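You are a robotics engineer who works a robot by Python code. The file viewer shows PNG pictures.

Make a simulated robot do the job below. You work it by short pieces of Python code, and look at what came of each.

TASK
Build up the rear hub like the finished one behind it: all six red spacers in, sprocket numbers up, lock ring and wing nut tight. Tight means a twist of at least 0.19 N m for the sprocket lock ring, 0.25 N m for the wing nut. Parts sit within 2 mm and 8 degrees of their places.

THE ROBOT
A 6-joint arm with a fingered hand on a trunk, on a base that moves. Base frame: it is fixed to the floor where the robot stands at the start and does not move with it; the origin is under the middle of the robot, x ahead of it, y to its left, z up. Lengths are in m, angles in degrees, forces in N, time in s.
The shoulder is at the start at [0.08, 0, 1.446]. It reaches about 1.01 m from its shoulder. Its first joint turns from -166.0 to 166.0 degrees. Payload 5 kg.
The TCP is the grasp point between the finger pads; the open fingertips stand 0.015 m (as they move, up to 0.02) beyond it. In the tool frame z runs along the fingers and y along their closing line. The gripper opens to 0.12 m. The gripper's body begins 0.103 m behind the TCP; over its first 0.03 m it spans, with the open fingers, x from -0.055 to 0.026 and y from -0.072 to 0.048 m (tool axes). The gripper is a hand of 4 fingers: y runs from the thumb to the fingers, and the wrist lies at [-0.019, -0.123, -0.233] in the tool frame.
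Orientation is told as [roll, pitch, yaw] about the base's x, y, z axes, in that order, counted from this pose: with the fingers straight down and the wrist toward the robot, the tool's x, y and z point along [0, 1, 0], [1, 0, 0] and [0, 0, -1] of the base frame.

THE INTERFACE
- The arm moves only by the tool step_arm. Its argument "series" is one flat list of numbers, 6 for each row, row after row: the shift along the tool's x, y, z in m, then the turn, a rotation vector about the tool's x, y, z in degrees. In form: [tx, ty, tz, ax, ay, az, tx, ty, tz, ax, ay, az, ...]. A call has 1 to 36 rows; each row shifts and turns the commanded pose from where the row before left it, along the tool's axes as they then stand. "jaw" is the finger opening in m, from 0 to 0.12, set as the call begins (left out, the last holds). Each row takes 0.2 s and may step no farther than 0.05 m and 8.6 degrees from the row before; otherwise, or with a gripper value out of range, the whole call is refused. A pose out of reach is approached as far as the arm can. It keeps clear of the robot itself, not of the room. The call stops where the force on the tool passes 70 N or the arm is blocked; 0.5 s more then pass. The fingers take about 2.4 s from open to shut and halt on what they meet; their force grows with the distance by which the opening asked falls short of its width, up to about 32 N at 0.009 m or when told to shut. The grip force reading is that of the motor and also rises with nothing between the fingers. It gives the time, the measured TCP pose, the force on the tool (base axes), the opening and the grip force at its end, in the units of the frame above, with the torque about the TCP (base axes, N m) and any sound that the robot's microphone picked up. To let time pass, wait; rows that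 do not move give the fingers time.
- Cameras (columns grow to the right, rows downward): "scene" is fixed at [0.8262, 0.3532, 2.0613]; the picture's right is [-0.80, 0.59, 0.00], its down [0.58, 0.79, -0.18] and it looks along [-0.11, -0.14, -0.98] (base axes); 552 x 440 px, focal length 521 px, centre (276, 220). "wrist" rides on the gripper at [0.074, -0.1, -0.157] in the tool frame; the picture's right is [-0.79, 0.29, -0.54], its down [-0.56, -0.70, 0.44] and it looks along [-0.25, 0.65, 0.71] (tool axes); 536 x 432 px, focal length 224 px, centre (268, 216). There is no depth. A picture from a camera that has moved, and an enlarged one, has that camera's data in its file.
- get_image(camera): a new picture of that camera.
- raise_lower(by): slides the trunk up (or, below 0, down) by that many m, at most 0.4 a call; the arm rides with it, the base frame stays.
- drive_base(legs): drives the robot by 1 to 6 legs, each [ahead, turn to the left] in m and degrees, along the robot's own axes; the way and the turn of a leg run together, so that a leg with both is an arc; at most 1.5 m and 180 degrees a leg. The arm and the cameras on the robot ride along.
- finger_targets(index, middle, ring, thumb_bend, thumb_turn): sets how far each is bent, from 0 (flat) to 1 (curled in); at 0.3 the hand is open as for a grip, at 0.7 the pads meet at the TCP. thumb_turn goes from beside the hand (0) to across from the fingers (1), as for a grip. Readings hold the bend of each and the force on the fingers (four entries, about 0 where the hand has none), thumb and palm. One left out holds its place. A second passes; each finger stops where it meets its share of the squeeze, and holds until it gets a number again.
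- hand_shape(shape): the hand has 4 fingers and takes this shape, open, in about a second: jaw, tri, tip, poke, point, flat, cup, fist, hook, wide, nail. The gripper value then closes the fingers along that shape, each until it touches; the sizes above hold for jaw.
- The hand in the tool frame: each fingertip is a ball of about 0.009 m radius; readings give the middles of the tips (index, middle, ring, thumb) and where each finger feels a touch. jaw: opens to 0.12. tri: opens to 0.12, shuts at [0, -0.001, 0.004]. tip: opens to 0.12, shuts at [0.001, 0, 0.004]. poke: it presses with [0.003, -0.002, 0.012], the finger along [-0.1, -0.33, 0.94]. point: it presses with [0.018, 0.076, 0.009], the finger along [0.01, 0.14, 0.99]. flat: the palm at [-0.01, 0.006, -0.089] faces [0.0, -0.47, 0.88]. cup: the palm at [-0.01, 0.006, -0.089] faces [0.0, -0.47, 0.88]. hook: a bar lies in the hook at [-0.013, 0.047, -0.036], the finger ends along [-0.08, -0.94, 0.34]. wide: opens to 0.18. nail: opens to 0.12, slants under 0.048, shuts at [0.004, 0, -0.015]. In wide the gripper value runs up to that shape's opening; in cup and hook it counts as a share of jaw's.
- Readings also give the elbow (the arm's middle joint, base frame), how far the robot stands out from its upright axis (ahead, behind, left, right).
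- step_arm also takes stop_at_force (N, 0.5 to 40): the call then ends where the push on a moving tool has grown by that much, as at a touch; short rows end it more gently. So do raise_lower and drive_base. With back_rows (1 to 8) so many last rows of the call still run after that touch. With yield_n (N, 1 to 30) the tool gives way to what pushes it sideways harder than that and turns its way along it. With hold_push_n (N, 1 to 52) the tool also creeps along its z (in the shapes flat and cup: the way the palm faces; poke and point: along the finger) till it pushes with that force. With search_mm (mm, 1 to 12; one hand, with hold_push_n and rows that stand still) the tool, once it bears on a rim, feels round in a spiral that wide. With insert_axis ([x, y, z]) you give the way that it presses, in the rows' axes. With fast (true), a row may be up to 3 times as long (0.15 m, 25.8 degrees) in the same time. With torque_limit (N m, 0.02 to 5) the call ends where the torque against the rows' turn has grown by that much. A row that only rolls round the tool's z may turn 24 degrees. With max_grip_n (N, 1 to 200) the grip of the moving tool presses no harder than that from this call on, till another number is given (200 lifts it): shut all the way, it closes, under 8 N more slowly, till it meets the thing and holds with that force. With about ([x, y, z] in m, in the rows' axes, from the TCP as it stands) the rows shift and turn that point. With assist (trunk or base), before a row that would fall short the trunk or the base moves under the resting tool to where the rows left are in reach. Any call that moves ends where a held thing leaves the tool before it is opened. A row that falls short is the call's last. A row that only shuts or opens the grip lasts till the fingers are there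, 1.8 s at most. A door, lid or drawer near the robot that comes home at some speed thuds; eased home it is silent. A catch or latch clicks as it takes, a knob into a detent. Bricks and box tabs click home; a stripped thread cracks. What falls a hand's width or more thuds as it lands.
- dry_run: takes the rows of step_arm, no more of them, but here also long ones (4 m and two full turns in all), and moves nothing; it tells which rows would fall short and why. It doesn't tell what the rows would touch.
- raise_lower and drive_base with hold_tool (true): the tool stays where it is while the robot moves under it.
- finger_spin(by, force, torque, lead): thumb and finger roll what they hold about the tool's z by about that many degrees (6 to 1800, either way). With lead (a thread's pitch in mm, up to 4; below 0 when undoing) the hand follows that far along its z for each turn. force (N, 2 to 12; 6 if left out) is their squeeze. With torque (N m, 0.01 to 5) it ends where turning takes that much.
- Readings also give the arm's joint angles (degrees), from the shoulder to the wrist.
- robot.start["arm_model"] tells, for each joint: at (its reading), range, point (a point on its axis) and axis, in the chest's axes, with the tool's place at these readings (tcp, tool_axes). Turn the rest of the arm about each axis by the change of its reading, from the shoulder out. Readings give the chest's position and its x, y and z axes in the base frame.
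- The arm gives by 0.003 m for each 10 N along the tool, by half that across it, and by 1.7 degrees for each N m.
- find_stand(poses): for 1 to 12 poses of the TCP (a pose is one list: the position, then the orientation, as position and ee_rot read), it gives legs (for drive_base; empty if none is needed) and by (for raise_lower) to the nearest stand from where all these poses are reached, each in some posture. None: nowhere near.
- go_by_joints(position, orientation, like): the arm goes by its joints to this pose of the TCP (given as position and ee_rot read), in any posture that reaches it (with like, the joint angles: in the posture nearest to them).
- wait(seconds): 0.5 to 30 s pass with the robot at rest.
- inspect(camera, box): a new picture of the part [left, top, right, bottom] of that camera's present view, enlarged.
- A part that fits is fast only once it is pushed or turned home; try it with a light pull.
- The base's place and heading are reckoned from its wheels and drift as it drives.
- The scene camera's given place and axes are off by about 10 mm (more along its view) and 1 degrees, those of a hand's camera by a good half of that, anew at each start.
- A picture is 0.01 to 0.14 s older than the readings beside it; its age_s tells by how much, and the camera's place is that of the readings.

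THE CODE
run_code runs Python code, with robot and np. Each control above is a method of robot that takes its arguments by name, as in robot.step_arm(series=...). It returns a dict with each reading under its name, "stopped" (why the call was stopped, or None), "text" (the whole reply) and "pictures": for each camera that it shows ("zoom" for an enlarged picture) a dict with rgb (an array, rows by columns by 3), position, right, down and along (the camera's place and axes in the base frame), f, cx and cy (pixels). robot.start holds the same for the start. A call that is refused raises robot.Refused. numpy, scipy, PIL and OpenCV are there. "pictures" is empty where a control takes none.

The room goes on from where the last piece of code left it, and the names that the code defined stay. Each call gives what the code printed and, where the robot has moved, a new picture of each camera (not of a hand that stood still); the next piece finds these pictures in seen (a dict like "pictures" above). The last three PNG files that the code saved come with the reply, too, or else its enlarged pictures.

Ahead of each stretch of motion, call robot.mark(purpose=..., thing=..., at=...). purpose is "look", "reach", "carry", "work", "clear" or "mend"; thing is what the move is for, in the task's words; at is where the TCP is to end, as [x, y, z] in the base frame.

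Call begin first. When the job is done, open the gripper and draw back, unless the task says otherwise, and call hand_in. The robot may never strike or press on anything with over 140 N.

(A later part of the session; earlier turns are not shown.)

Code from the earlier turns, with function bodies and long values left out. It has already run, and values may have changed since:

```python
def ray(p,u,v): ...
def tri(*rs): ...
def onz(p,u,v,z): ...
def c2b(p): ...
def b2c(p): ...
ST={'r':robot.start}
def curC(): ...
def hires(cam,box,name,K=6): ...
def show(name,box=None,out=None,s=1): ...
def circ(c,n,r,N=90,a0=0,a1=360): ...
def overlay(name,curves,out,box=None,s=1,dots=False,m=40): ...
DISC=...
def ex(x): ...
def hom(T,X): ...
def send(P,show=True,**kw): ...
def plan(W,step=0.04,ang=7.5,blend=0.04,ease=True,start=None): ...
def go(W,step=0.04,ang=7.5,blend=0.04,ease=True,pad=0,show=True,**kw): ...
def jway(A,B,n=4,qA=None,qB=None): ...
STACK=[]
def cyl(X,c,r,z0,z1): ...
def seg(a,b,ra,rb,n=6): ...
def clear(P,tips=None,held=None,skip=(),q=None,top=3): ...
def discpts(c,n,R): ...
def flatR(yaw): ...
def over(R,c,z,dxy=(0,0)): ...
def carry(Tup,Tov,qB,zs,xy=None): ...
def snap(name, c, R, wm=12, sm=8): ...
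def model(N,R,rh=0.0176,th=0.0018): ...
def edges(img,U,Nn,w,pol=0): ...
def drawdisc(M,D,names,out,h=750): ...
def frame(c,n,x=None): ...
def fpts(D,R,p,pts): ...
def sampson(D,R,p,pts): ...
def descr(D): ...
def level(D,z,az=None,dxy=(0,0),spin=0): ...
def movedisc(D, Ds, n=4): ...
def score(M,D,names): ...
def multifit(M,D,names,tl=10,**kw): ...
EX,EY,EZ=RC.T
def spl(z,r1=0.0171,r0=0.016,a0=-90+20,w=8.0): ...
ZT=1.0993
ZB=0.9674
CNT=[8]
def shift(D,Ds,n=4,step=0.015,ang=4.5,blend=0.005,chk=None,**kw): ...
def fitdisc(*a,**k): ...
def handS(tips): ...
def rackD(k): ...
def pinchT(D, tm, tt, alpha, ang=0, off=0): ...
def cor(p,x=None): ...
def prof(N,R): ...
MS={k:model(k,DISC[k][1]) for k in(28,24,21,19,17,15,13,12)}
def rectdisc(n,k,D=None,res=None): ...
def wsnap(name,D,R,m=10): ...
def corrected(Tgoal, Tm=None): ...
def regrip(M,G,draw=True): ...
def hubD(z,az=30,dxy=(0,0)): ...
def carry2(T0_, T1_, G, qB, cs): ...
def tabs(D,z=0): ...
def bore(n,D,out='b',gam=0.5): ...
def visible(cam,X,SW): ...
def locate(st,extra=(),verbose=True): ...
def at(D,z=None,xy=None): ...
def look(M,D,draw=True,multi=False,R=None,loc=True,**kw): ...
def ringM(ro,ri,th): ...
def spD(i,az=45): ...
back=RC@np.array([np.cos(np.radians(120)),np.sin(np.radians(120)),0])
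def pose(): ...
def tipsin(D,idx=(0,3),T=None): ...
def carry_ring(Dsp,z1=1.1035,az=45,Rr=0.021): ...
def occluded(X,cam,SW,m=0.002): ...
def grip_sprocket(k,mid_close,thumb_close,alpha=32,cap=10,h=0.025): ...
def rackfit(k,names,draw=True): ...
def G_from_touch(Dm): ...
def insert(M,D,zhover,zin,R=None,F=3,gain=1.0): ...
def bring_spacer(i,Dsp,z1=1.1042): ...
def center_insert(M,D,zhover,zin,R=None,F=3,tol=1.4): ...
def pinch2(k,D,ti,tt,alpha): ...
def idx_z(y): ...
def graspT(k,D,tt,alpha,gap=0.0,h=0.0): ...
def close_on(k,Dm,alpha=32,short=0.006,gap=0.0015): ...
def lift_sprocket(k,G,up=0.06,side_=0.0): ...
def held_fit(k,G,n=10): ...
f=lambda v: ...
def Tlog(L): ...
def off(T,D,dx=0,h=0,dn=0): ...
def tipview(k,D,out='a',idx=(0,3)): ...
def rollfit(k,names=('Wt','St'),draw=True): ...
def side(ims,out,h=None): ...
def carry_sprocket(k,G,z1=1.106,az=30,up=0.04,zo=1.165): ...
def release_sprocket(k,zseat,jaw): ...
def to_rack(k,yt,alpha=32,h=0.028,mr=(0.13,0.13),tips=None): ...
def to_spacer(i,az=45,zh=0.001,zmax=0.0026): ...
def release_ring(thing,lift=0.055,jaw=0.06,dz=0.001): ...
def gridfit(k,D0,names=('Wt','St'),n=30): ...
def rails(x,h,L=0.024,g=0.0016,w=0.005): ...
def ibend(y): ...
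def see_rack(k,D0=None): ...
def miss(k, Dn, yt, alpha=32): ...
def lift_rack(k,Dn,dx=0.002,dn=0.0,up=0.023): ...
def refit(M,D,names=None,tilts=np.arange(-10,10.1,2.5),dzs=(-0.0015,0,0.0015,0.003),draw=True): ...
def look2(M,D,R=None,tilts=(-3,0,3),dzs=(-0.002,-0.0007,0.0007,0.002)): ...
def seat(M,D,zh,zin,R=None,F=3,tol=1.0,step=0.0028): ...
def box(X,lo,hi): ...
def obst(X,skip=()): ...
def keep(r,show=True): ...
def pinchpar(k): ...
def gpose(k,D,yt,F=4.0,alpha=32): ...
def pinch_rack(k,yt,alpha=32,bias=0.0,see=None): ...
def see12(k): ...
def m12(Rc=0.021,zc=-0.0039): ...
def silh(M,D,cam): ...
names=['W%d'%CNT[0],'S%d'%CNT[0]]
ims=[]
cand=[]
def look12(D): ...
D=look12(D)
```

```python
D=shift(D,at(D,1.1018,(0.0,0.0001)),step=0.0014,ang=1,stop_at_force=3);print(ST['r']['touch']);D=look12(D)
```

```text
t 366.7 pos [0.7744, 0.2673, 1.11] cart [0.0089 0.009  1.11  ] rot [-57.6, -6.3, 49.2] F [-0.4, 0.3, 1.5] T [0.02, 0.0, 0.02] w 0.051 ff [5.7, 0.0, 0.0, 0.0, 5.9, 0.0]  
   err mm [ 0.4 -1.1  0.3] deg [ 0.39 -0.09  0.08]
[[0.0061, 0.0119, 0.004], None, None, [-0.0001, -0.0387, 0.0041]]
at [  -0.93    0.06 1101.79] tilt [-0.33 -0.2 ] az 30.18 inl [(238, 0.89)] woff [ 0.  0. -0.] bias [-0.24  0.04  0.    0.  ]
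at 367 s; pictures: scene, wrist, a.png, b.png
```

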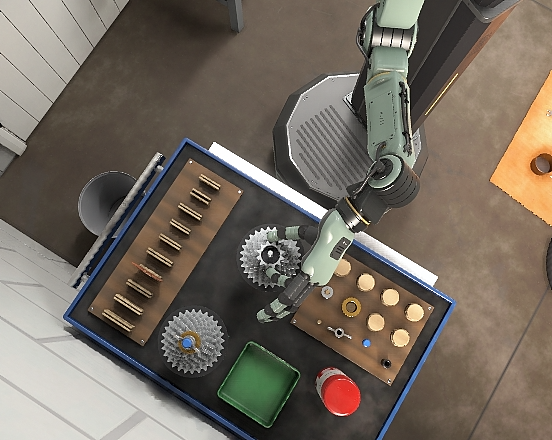

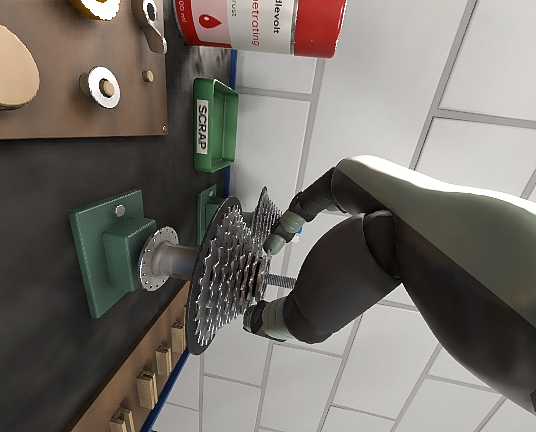

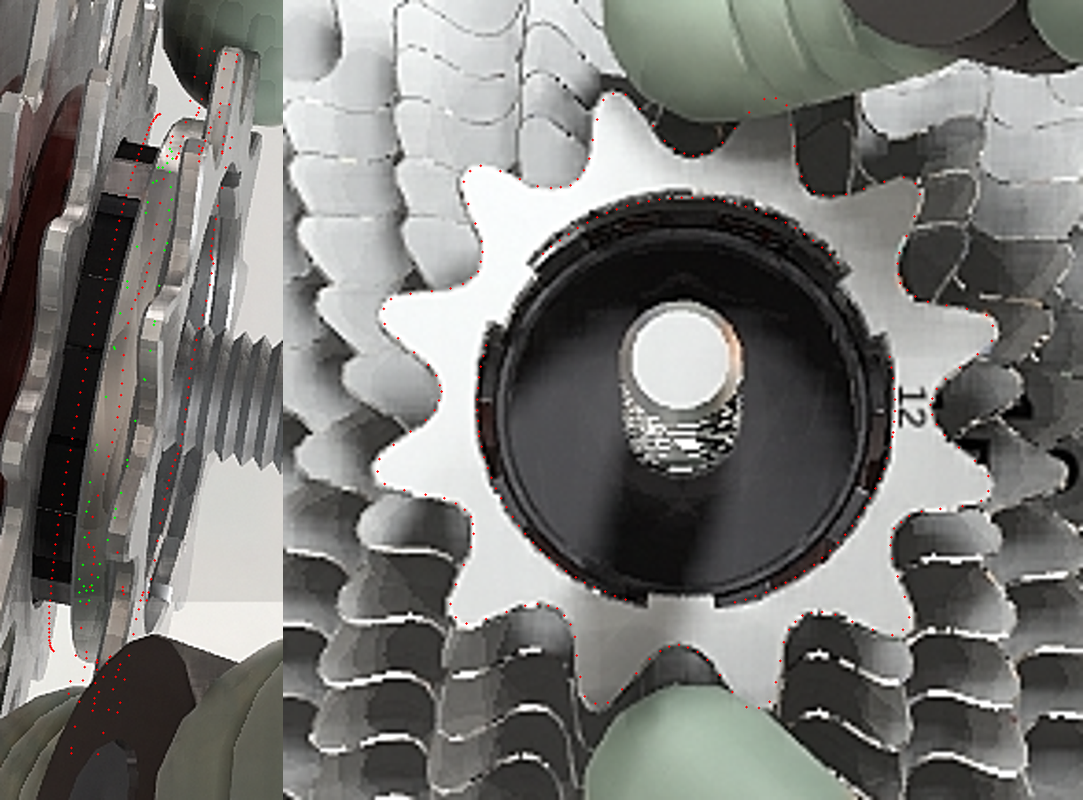

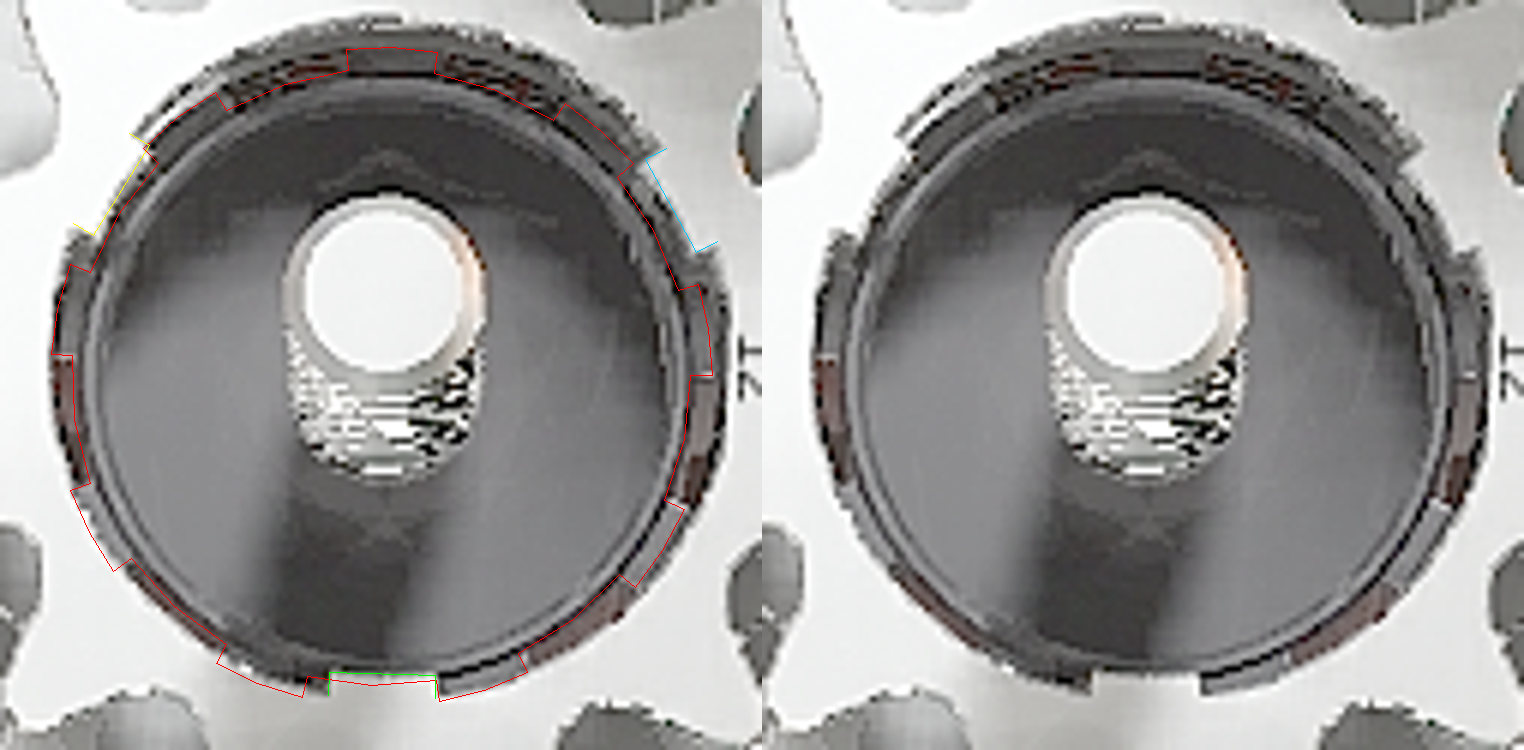

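```python
D=shift(D,at(D,1.1018,(-0.0001,-0.0001)),step=0.001,ang=1,stop_at_force=3);print(ST['r']['touch']);D=look12(D)
```

```text
t 367.4 pos [0.7762, 0.2674, 1.1089] cart [0.0106 0.0084 1.1089] rot [-57.6, -6.2, 49.2] F [0.0, -0.5, -0.7] T [-0.02, 0.01, 0.02] w 0.051 ff [5.6, 0.1, 0.1, 0.1, 6.1, 0.1]  
   err mm [ 1.3 -1.5 -0.8] deg [0.34 0.   0.08]
[[0.0061, 0.012, 0.0043], None, None, [0.0005, -0.0385, 0.0043]]
at [   0.13   -0.   1101.8 ] tilt [-0.33 -0.2 ] az 30.44 inl [(235, 0.93)] woff [ 0.  0. -0.] bias [-0.2   0.05  0.    0.  ]
at 367 s; pictures: scene, wrist, a.png, b.png
```

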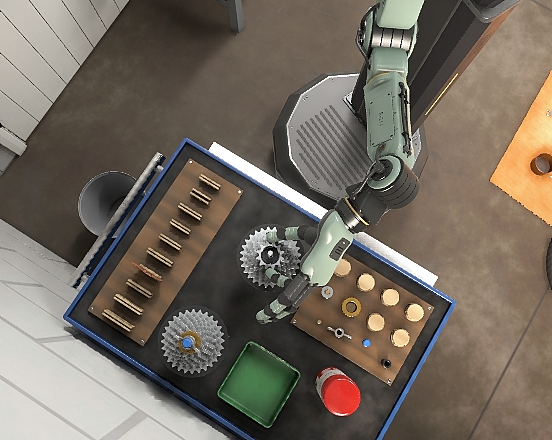

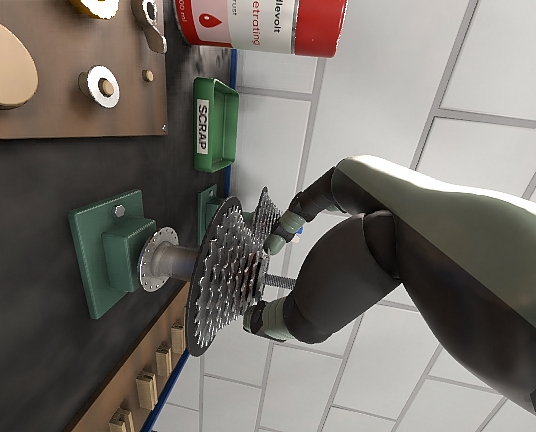

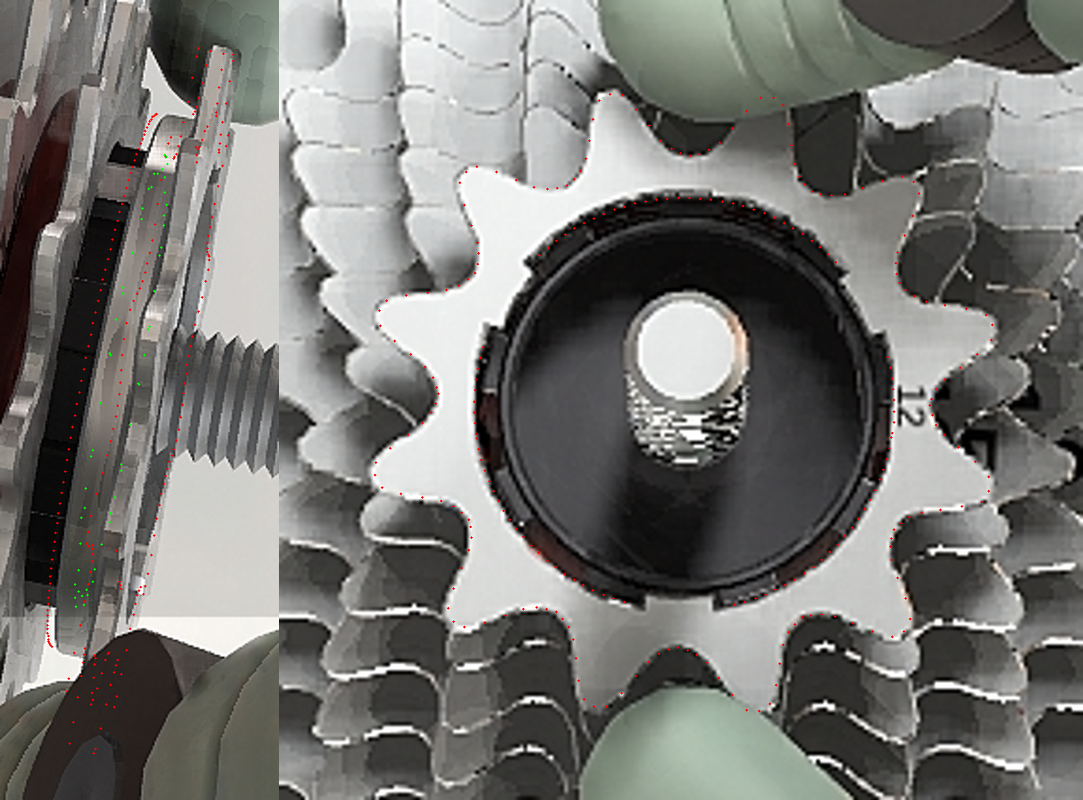

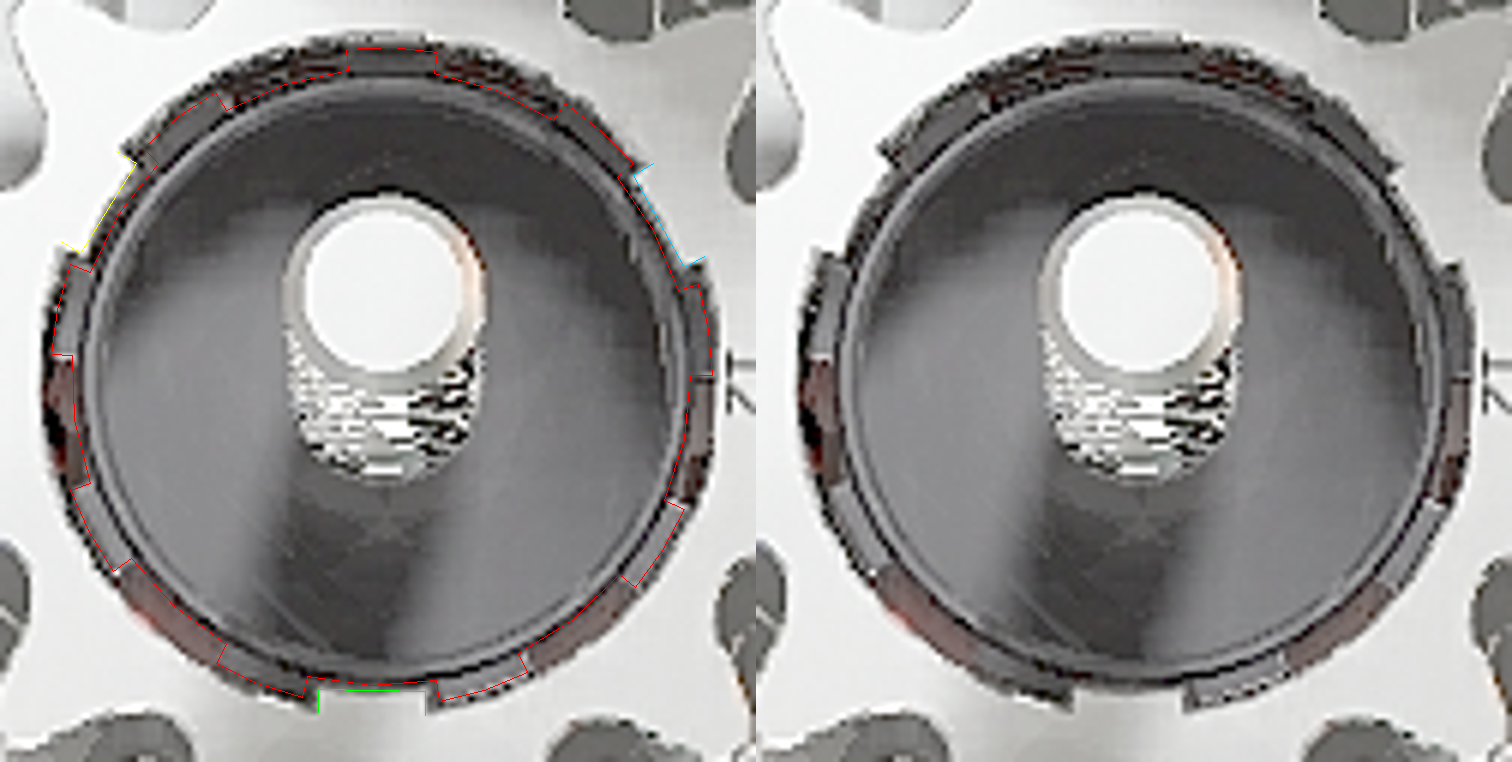

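```python
robot.mark(purpose='clear',thing='sprocket 12',at=[float(x) for x in ST['cmd'][:3,3]+0.022*EZ+0.01*back])
r=keep(robot.finger_targets(index=0.54));print(r['fingertips'],r['touch'])
D=look12(at(D,1.0998))
```

```text
t 368.4 pos [0.7763, 0.2671, 1.1093] cart [0.0106 0.0081 1.1093] rot [-57.6, -6.2, 49.2] F [-0.6, -0.3, -0.8] T [-0.02, 0.02, -0.01] w 0.0671 ff [0.1, 0.0, 0.1, 0.1, 0.6, 0.0]  
[[0.0058, 0.0337, 0.0033], [-0.0138, 0.1044, -0.0042], [-0.0401, 0.1045, -0.0173], [-0.0012, -0.0485, 0.003]] [None, None, None, [-0.0002, -0.0399, 0.0031]]
at [   0.47    0.68 1099.8 ] tilt [-0.33 -0.2 ] az 30.47 inl [(220, 0.96)] woff [-0.  0. -0.] bias [-0.14  0.17  0.    0.  ]
at 368 s; pictures: scene, wrist, a.png, b.png
```

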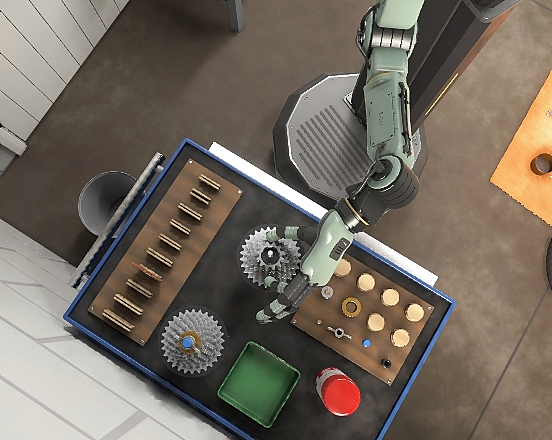

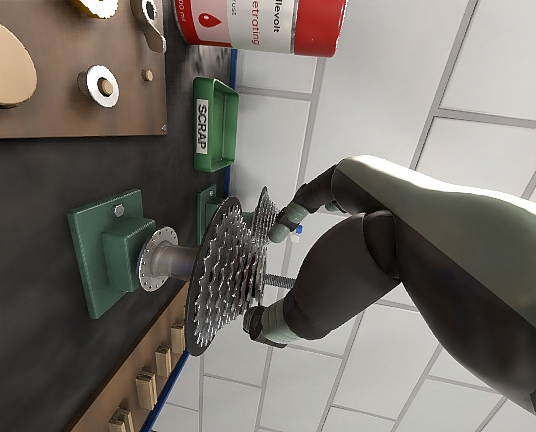

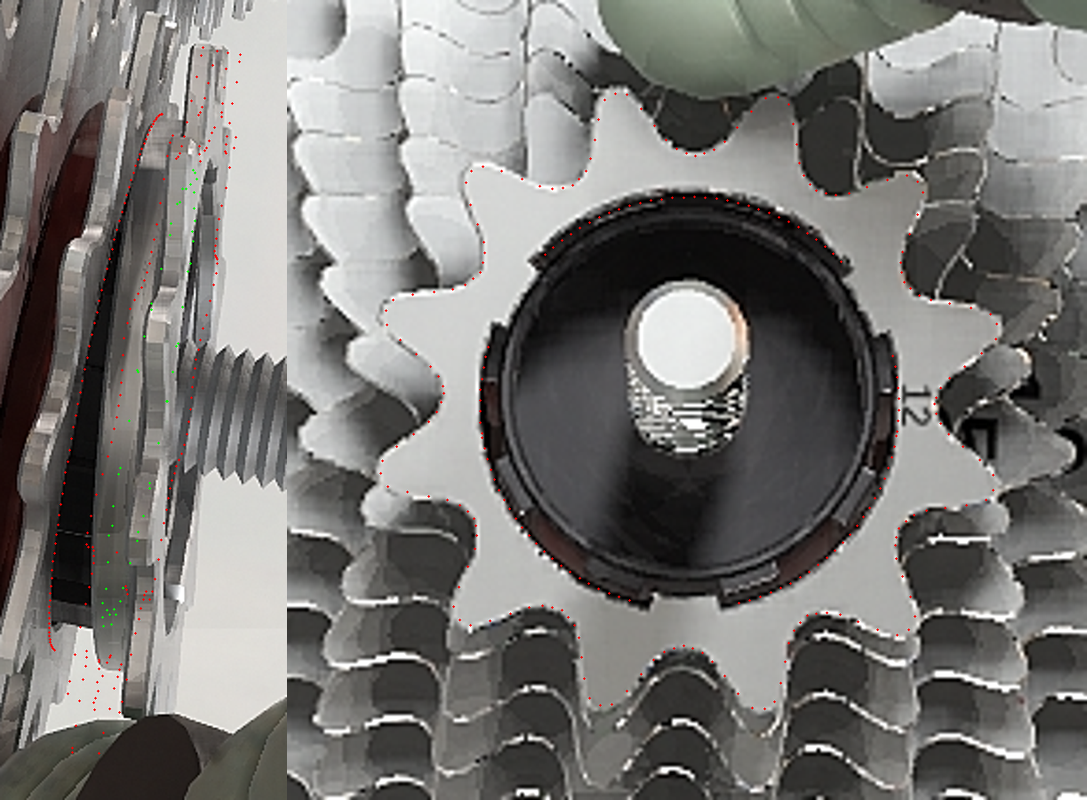

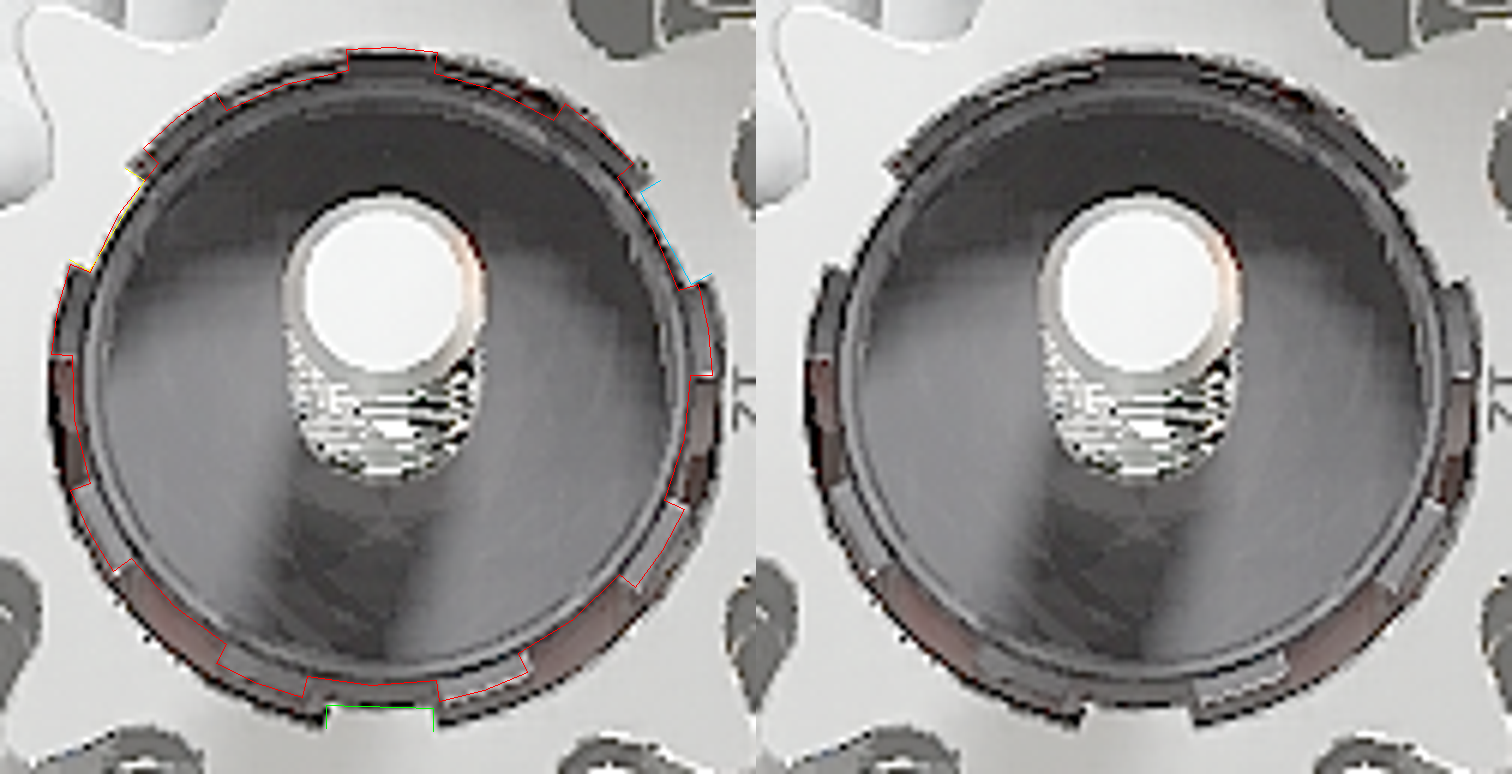

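```python
r=keep(robot.step_arm(series=[0]*6,jaw=0.095));print(r['fingertips'],r['touch'])
D=look12(at(D,1.0998,(0,0)))
```

```text
t 369.3 pos [0.7763, 0.2674, 1.1092] cart [0.0107 0.0083 1.1092] rot [-57.6, -6.2, 49.2] F [-1.0, -0.7, 0.9] T [-0.03, 0.0, 0.02] w 0.0955 ff [0.0, 0.1, 0.0, 0.0, 0.0, 0.0]  
[[0.0077, 0.0559, 0.0044], [-0.0136, 0.0574, 0.0048], [-0.035, 0.0581, -0.0001], [0.0006, -0.0582, 0.0035]] [None, None, None, None]
at [  -0.1    0.4 1099.8] tilt [-0.33 -0.2 ] az 29.49 inl [(233, 0.95)] woff [-0. -0. -0.] bias [-0.14  0.07  0.    0.  ]
at 369 s; pictures: scene, wrist, a.png, b.png
```

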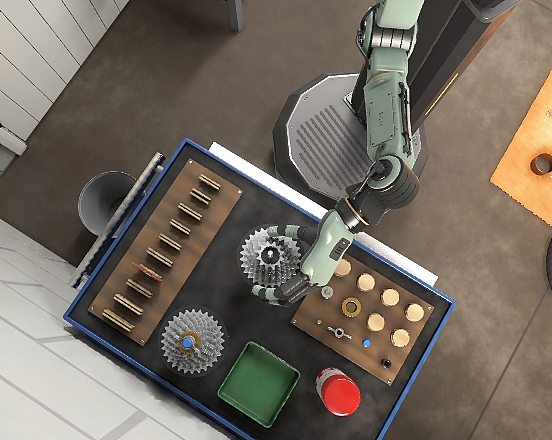

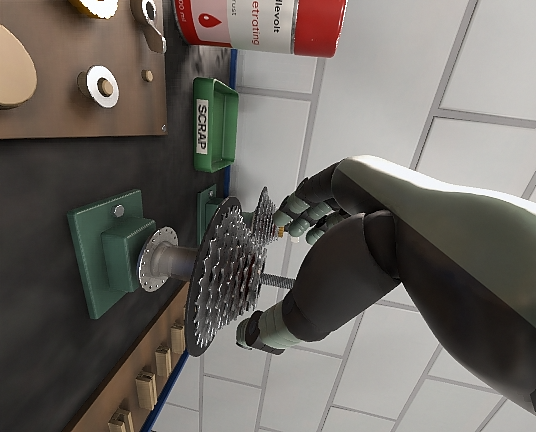

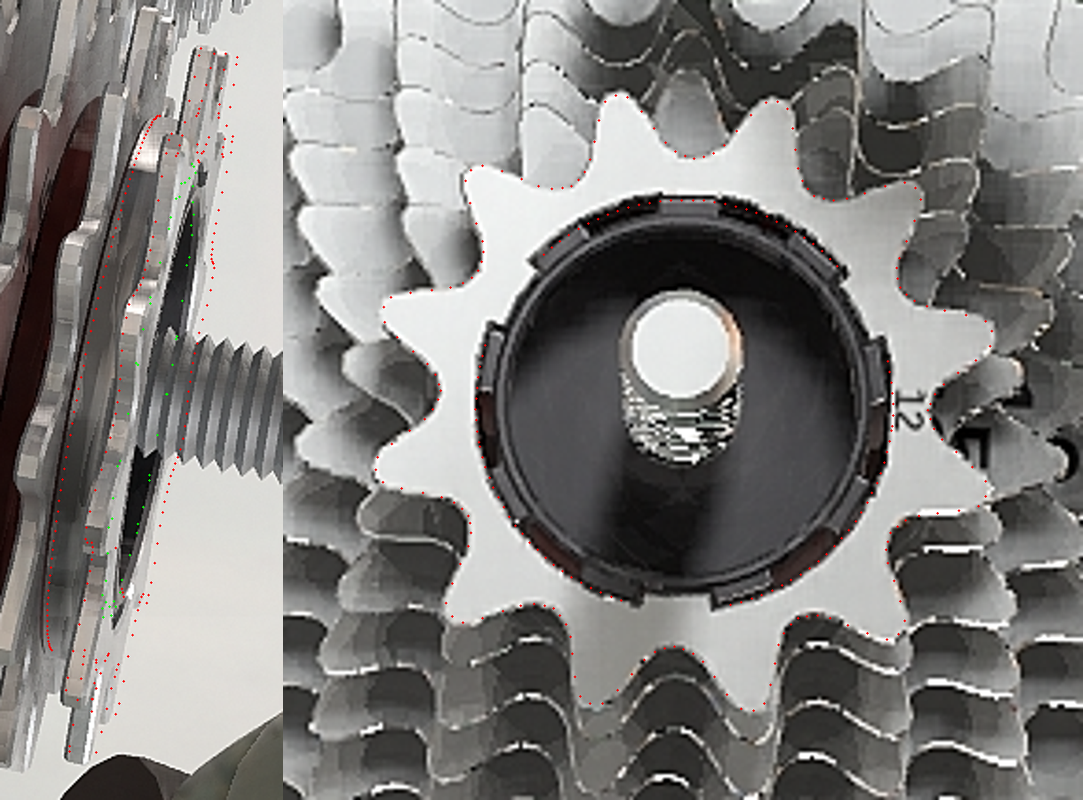

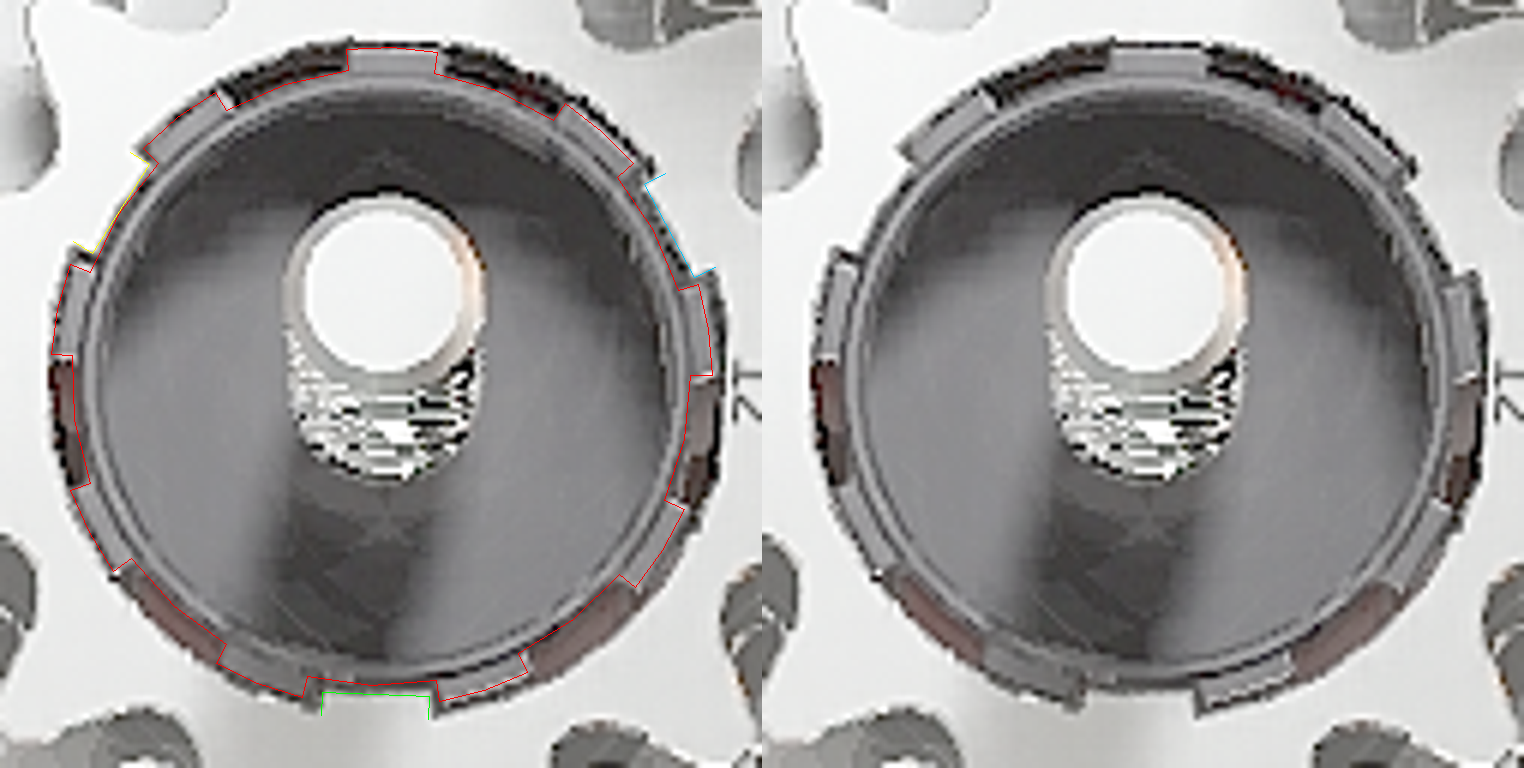

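```python
STACK.append((DISC[12][1],1.0996))
hires('scene',[305,278,400,375],'Sp');show('Sp',out='a',s=2)
def cropto(name,pts,m=20,s='fit'): return overlay(name,[np.array([c2b(p) for p in pts])],None,s=s,dots=True,m=m)
Mx,My=0.21,-0.04
pts=[[Mx+a,My+b,z] for a,b in((.03,0),(-.03,0),(0,.03),(0,-.03)) for z in(1.09,1.146)]
side([cropto('V1',pts),cropto('V2',pts)],'b',h=800)
show('Wp4',out='c',s=1.5)
```

```text
at 369 s; pictures: a.png, b.png, c.png
```

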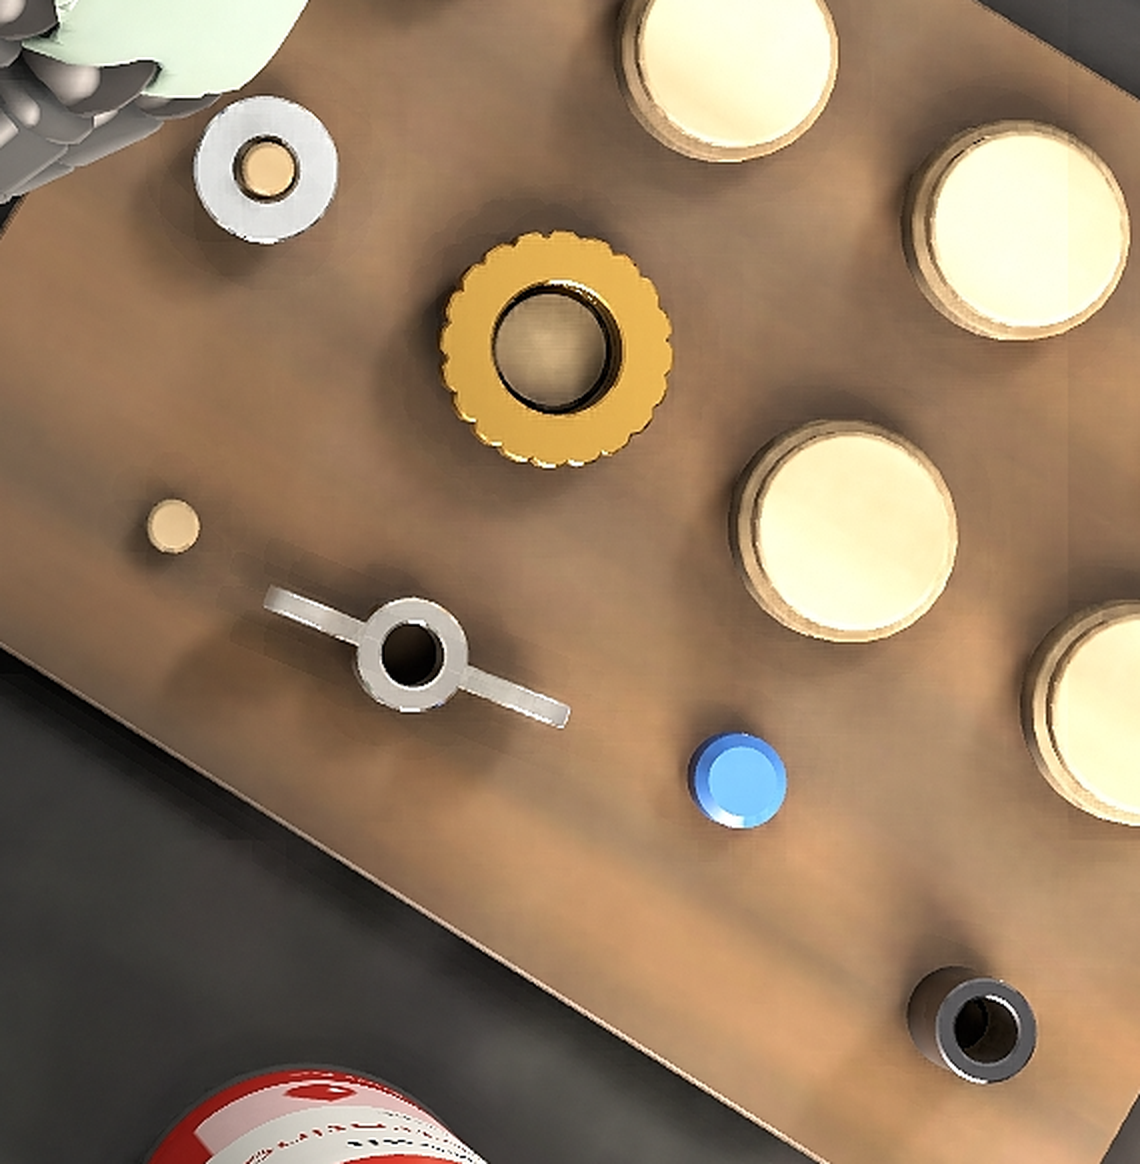

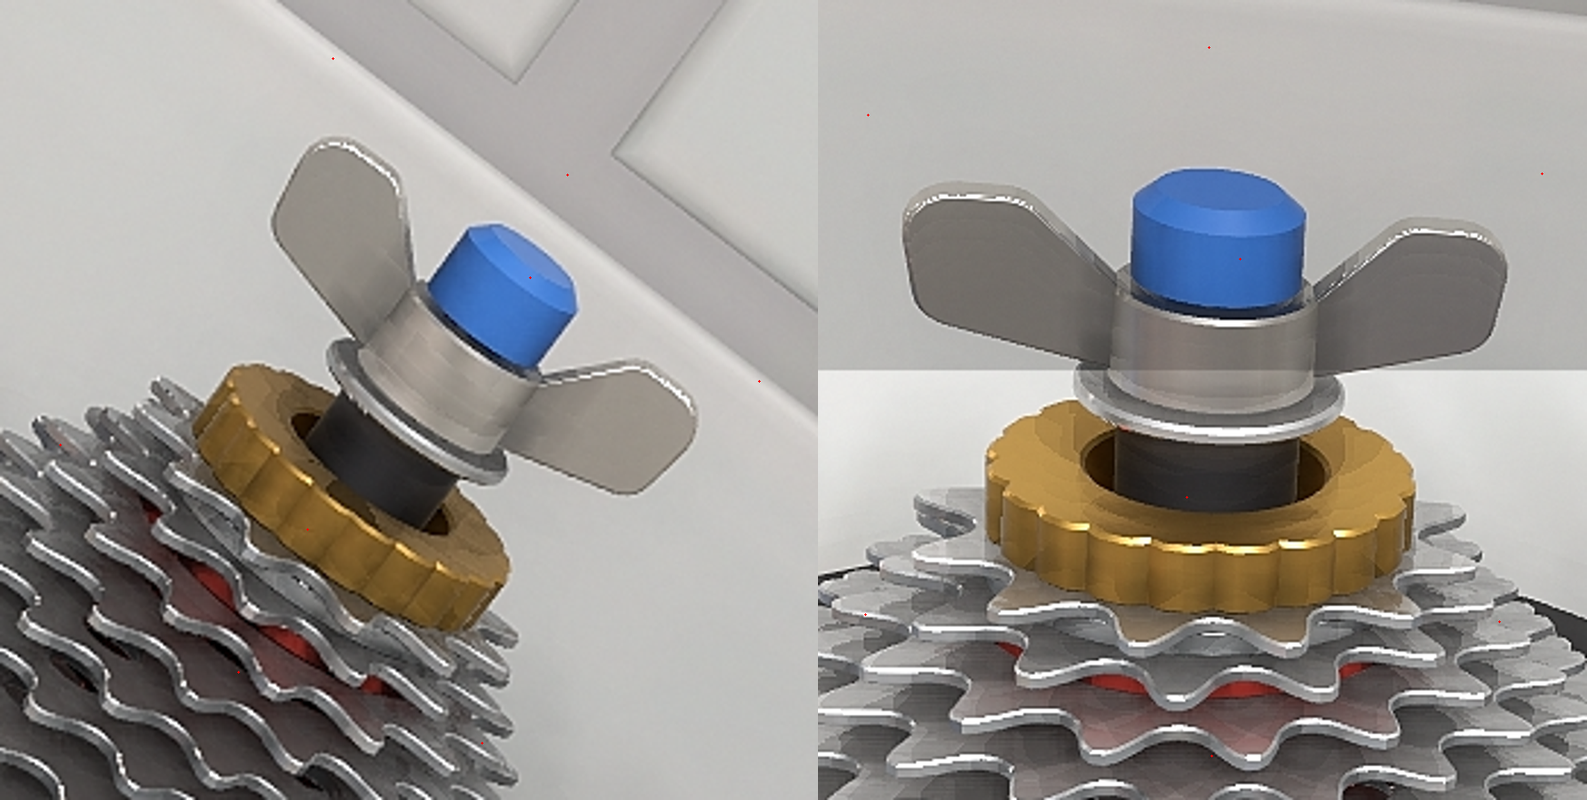

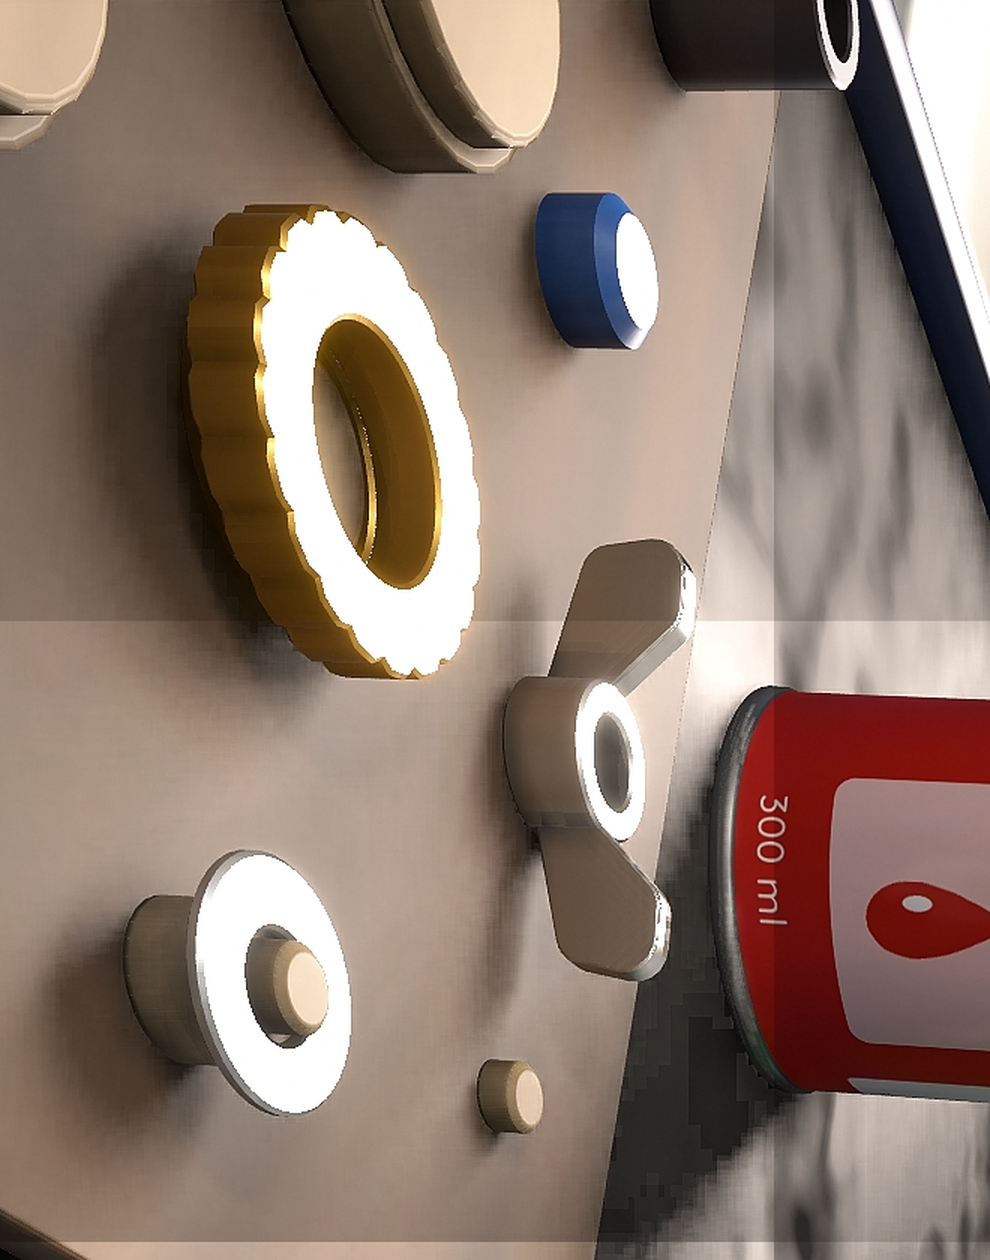

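```python
ps=cor('Sp');p4=cor('Wp4');p2=cor('Wp2')
obs={'washer':((266.5,169),(272,985),(328,936)),'ring':((557,347),(375,447),(312,433)),'nut':((412,654),(612,762),(611,636)),'cap':((741,780),(637,273),(539,170))}
PT={}
for n,(a,b,c) in obs.items():
    X,e=tri(ray(ps,a[0]/2,a[1]/2),ray(p4,b[0]/1.5,b[1]/1.5),ray(p2,c[0]/1.3,c[1]/1.3));PT[n]=b2c(X);print(n,f(b2c(X)),f(e))
for n,(u,v,z) in {'wingL':(268,598,0.985),'wingR':(566,716,0.985),'sleeve top':(987,1029,0.9904),'sleeve foot':(957,1016,ZB)}.items(): print(n,f(b2c(onz(ps,u/2,v/2,z))))
sc=np.linalg.norm(onz(ps,557/2,347/2,0.98)-onz(ps,674/2,347/2,0.98))/117;print('mm/px',sc*1000,'ring',117*sc*1000,'bore',66*sc*1000,'washer',72.5*sc*1000,33*sc*1000,'boss',56*sc*1000,32*sc*1000,'cap',48*sc*1000,'sleeve',50*sc*1000,33*sc*1000)
def cylc(xy,R,*zs): return [circ(c2b([xy[0],xy[1],z]),EZ,R) for z in zs]
def draw(C,names,out,h=900,m=25):
    side([overlay(n,C,None,s='fit',m=m) for n in names],out,h=h)
draw(cylc(PT['ring'],0.020,PT['ring'][2],PT['ring'][2]-0.006)+cylc(PT['ring'],0.011,PT['ring'][2])+cylc(PT['ring'],0.015,ZB),['Wp4','Wp2','Sp'],'a')
# the model's top
def mc(R,*zs): return cylc((0.21,-0.04),R,*zs)
draw(mc(0.02,1.1004,1.1064)+mc(0.0125,1.114)+mc(0.0095,1.1155,1.1255)+mc(0.008,1.128,1.1413),['V1','V2'],'b',m=60)
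```

```text
washer -8.2 133.3 979.0 0.1 0.1 0.2
ring -8.6 191.4 980.7 0.6 0.3 0.4
nut 48.9 196.3 978.7 0.2 0.1 0.1
cap 37.5 254.6 978.2 0.3 0.1 0.3
wingL 54.1 169.8 985.0
wingR 44.4 222.6 985.0
sleeve top 51.7 307.3 990.4
sleeve foot 51.8 307.2 967.4
mm/px 0.1716755517758001 ring 20.08603955776861 bore 11.330586417202808 washer 12.446477503745507 5.665293208601404 boss 9.613830899444807 5.493617656825603 cap 8.240426485238405 sleeve 8.583777588790005 5.665293208601404
at 369 s; pictures: a.png, b.png
```

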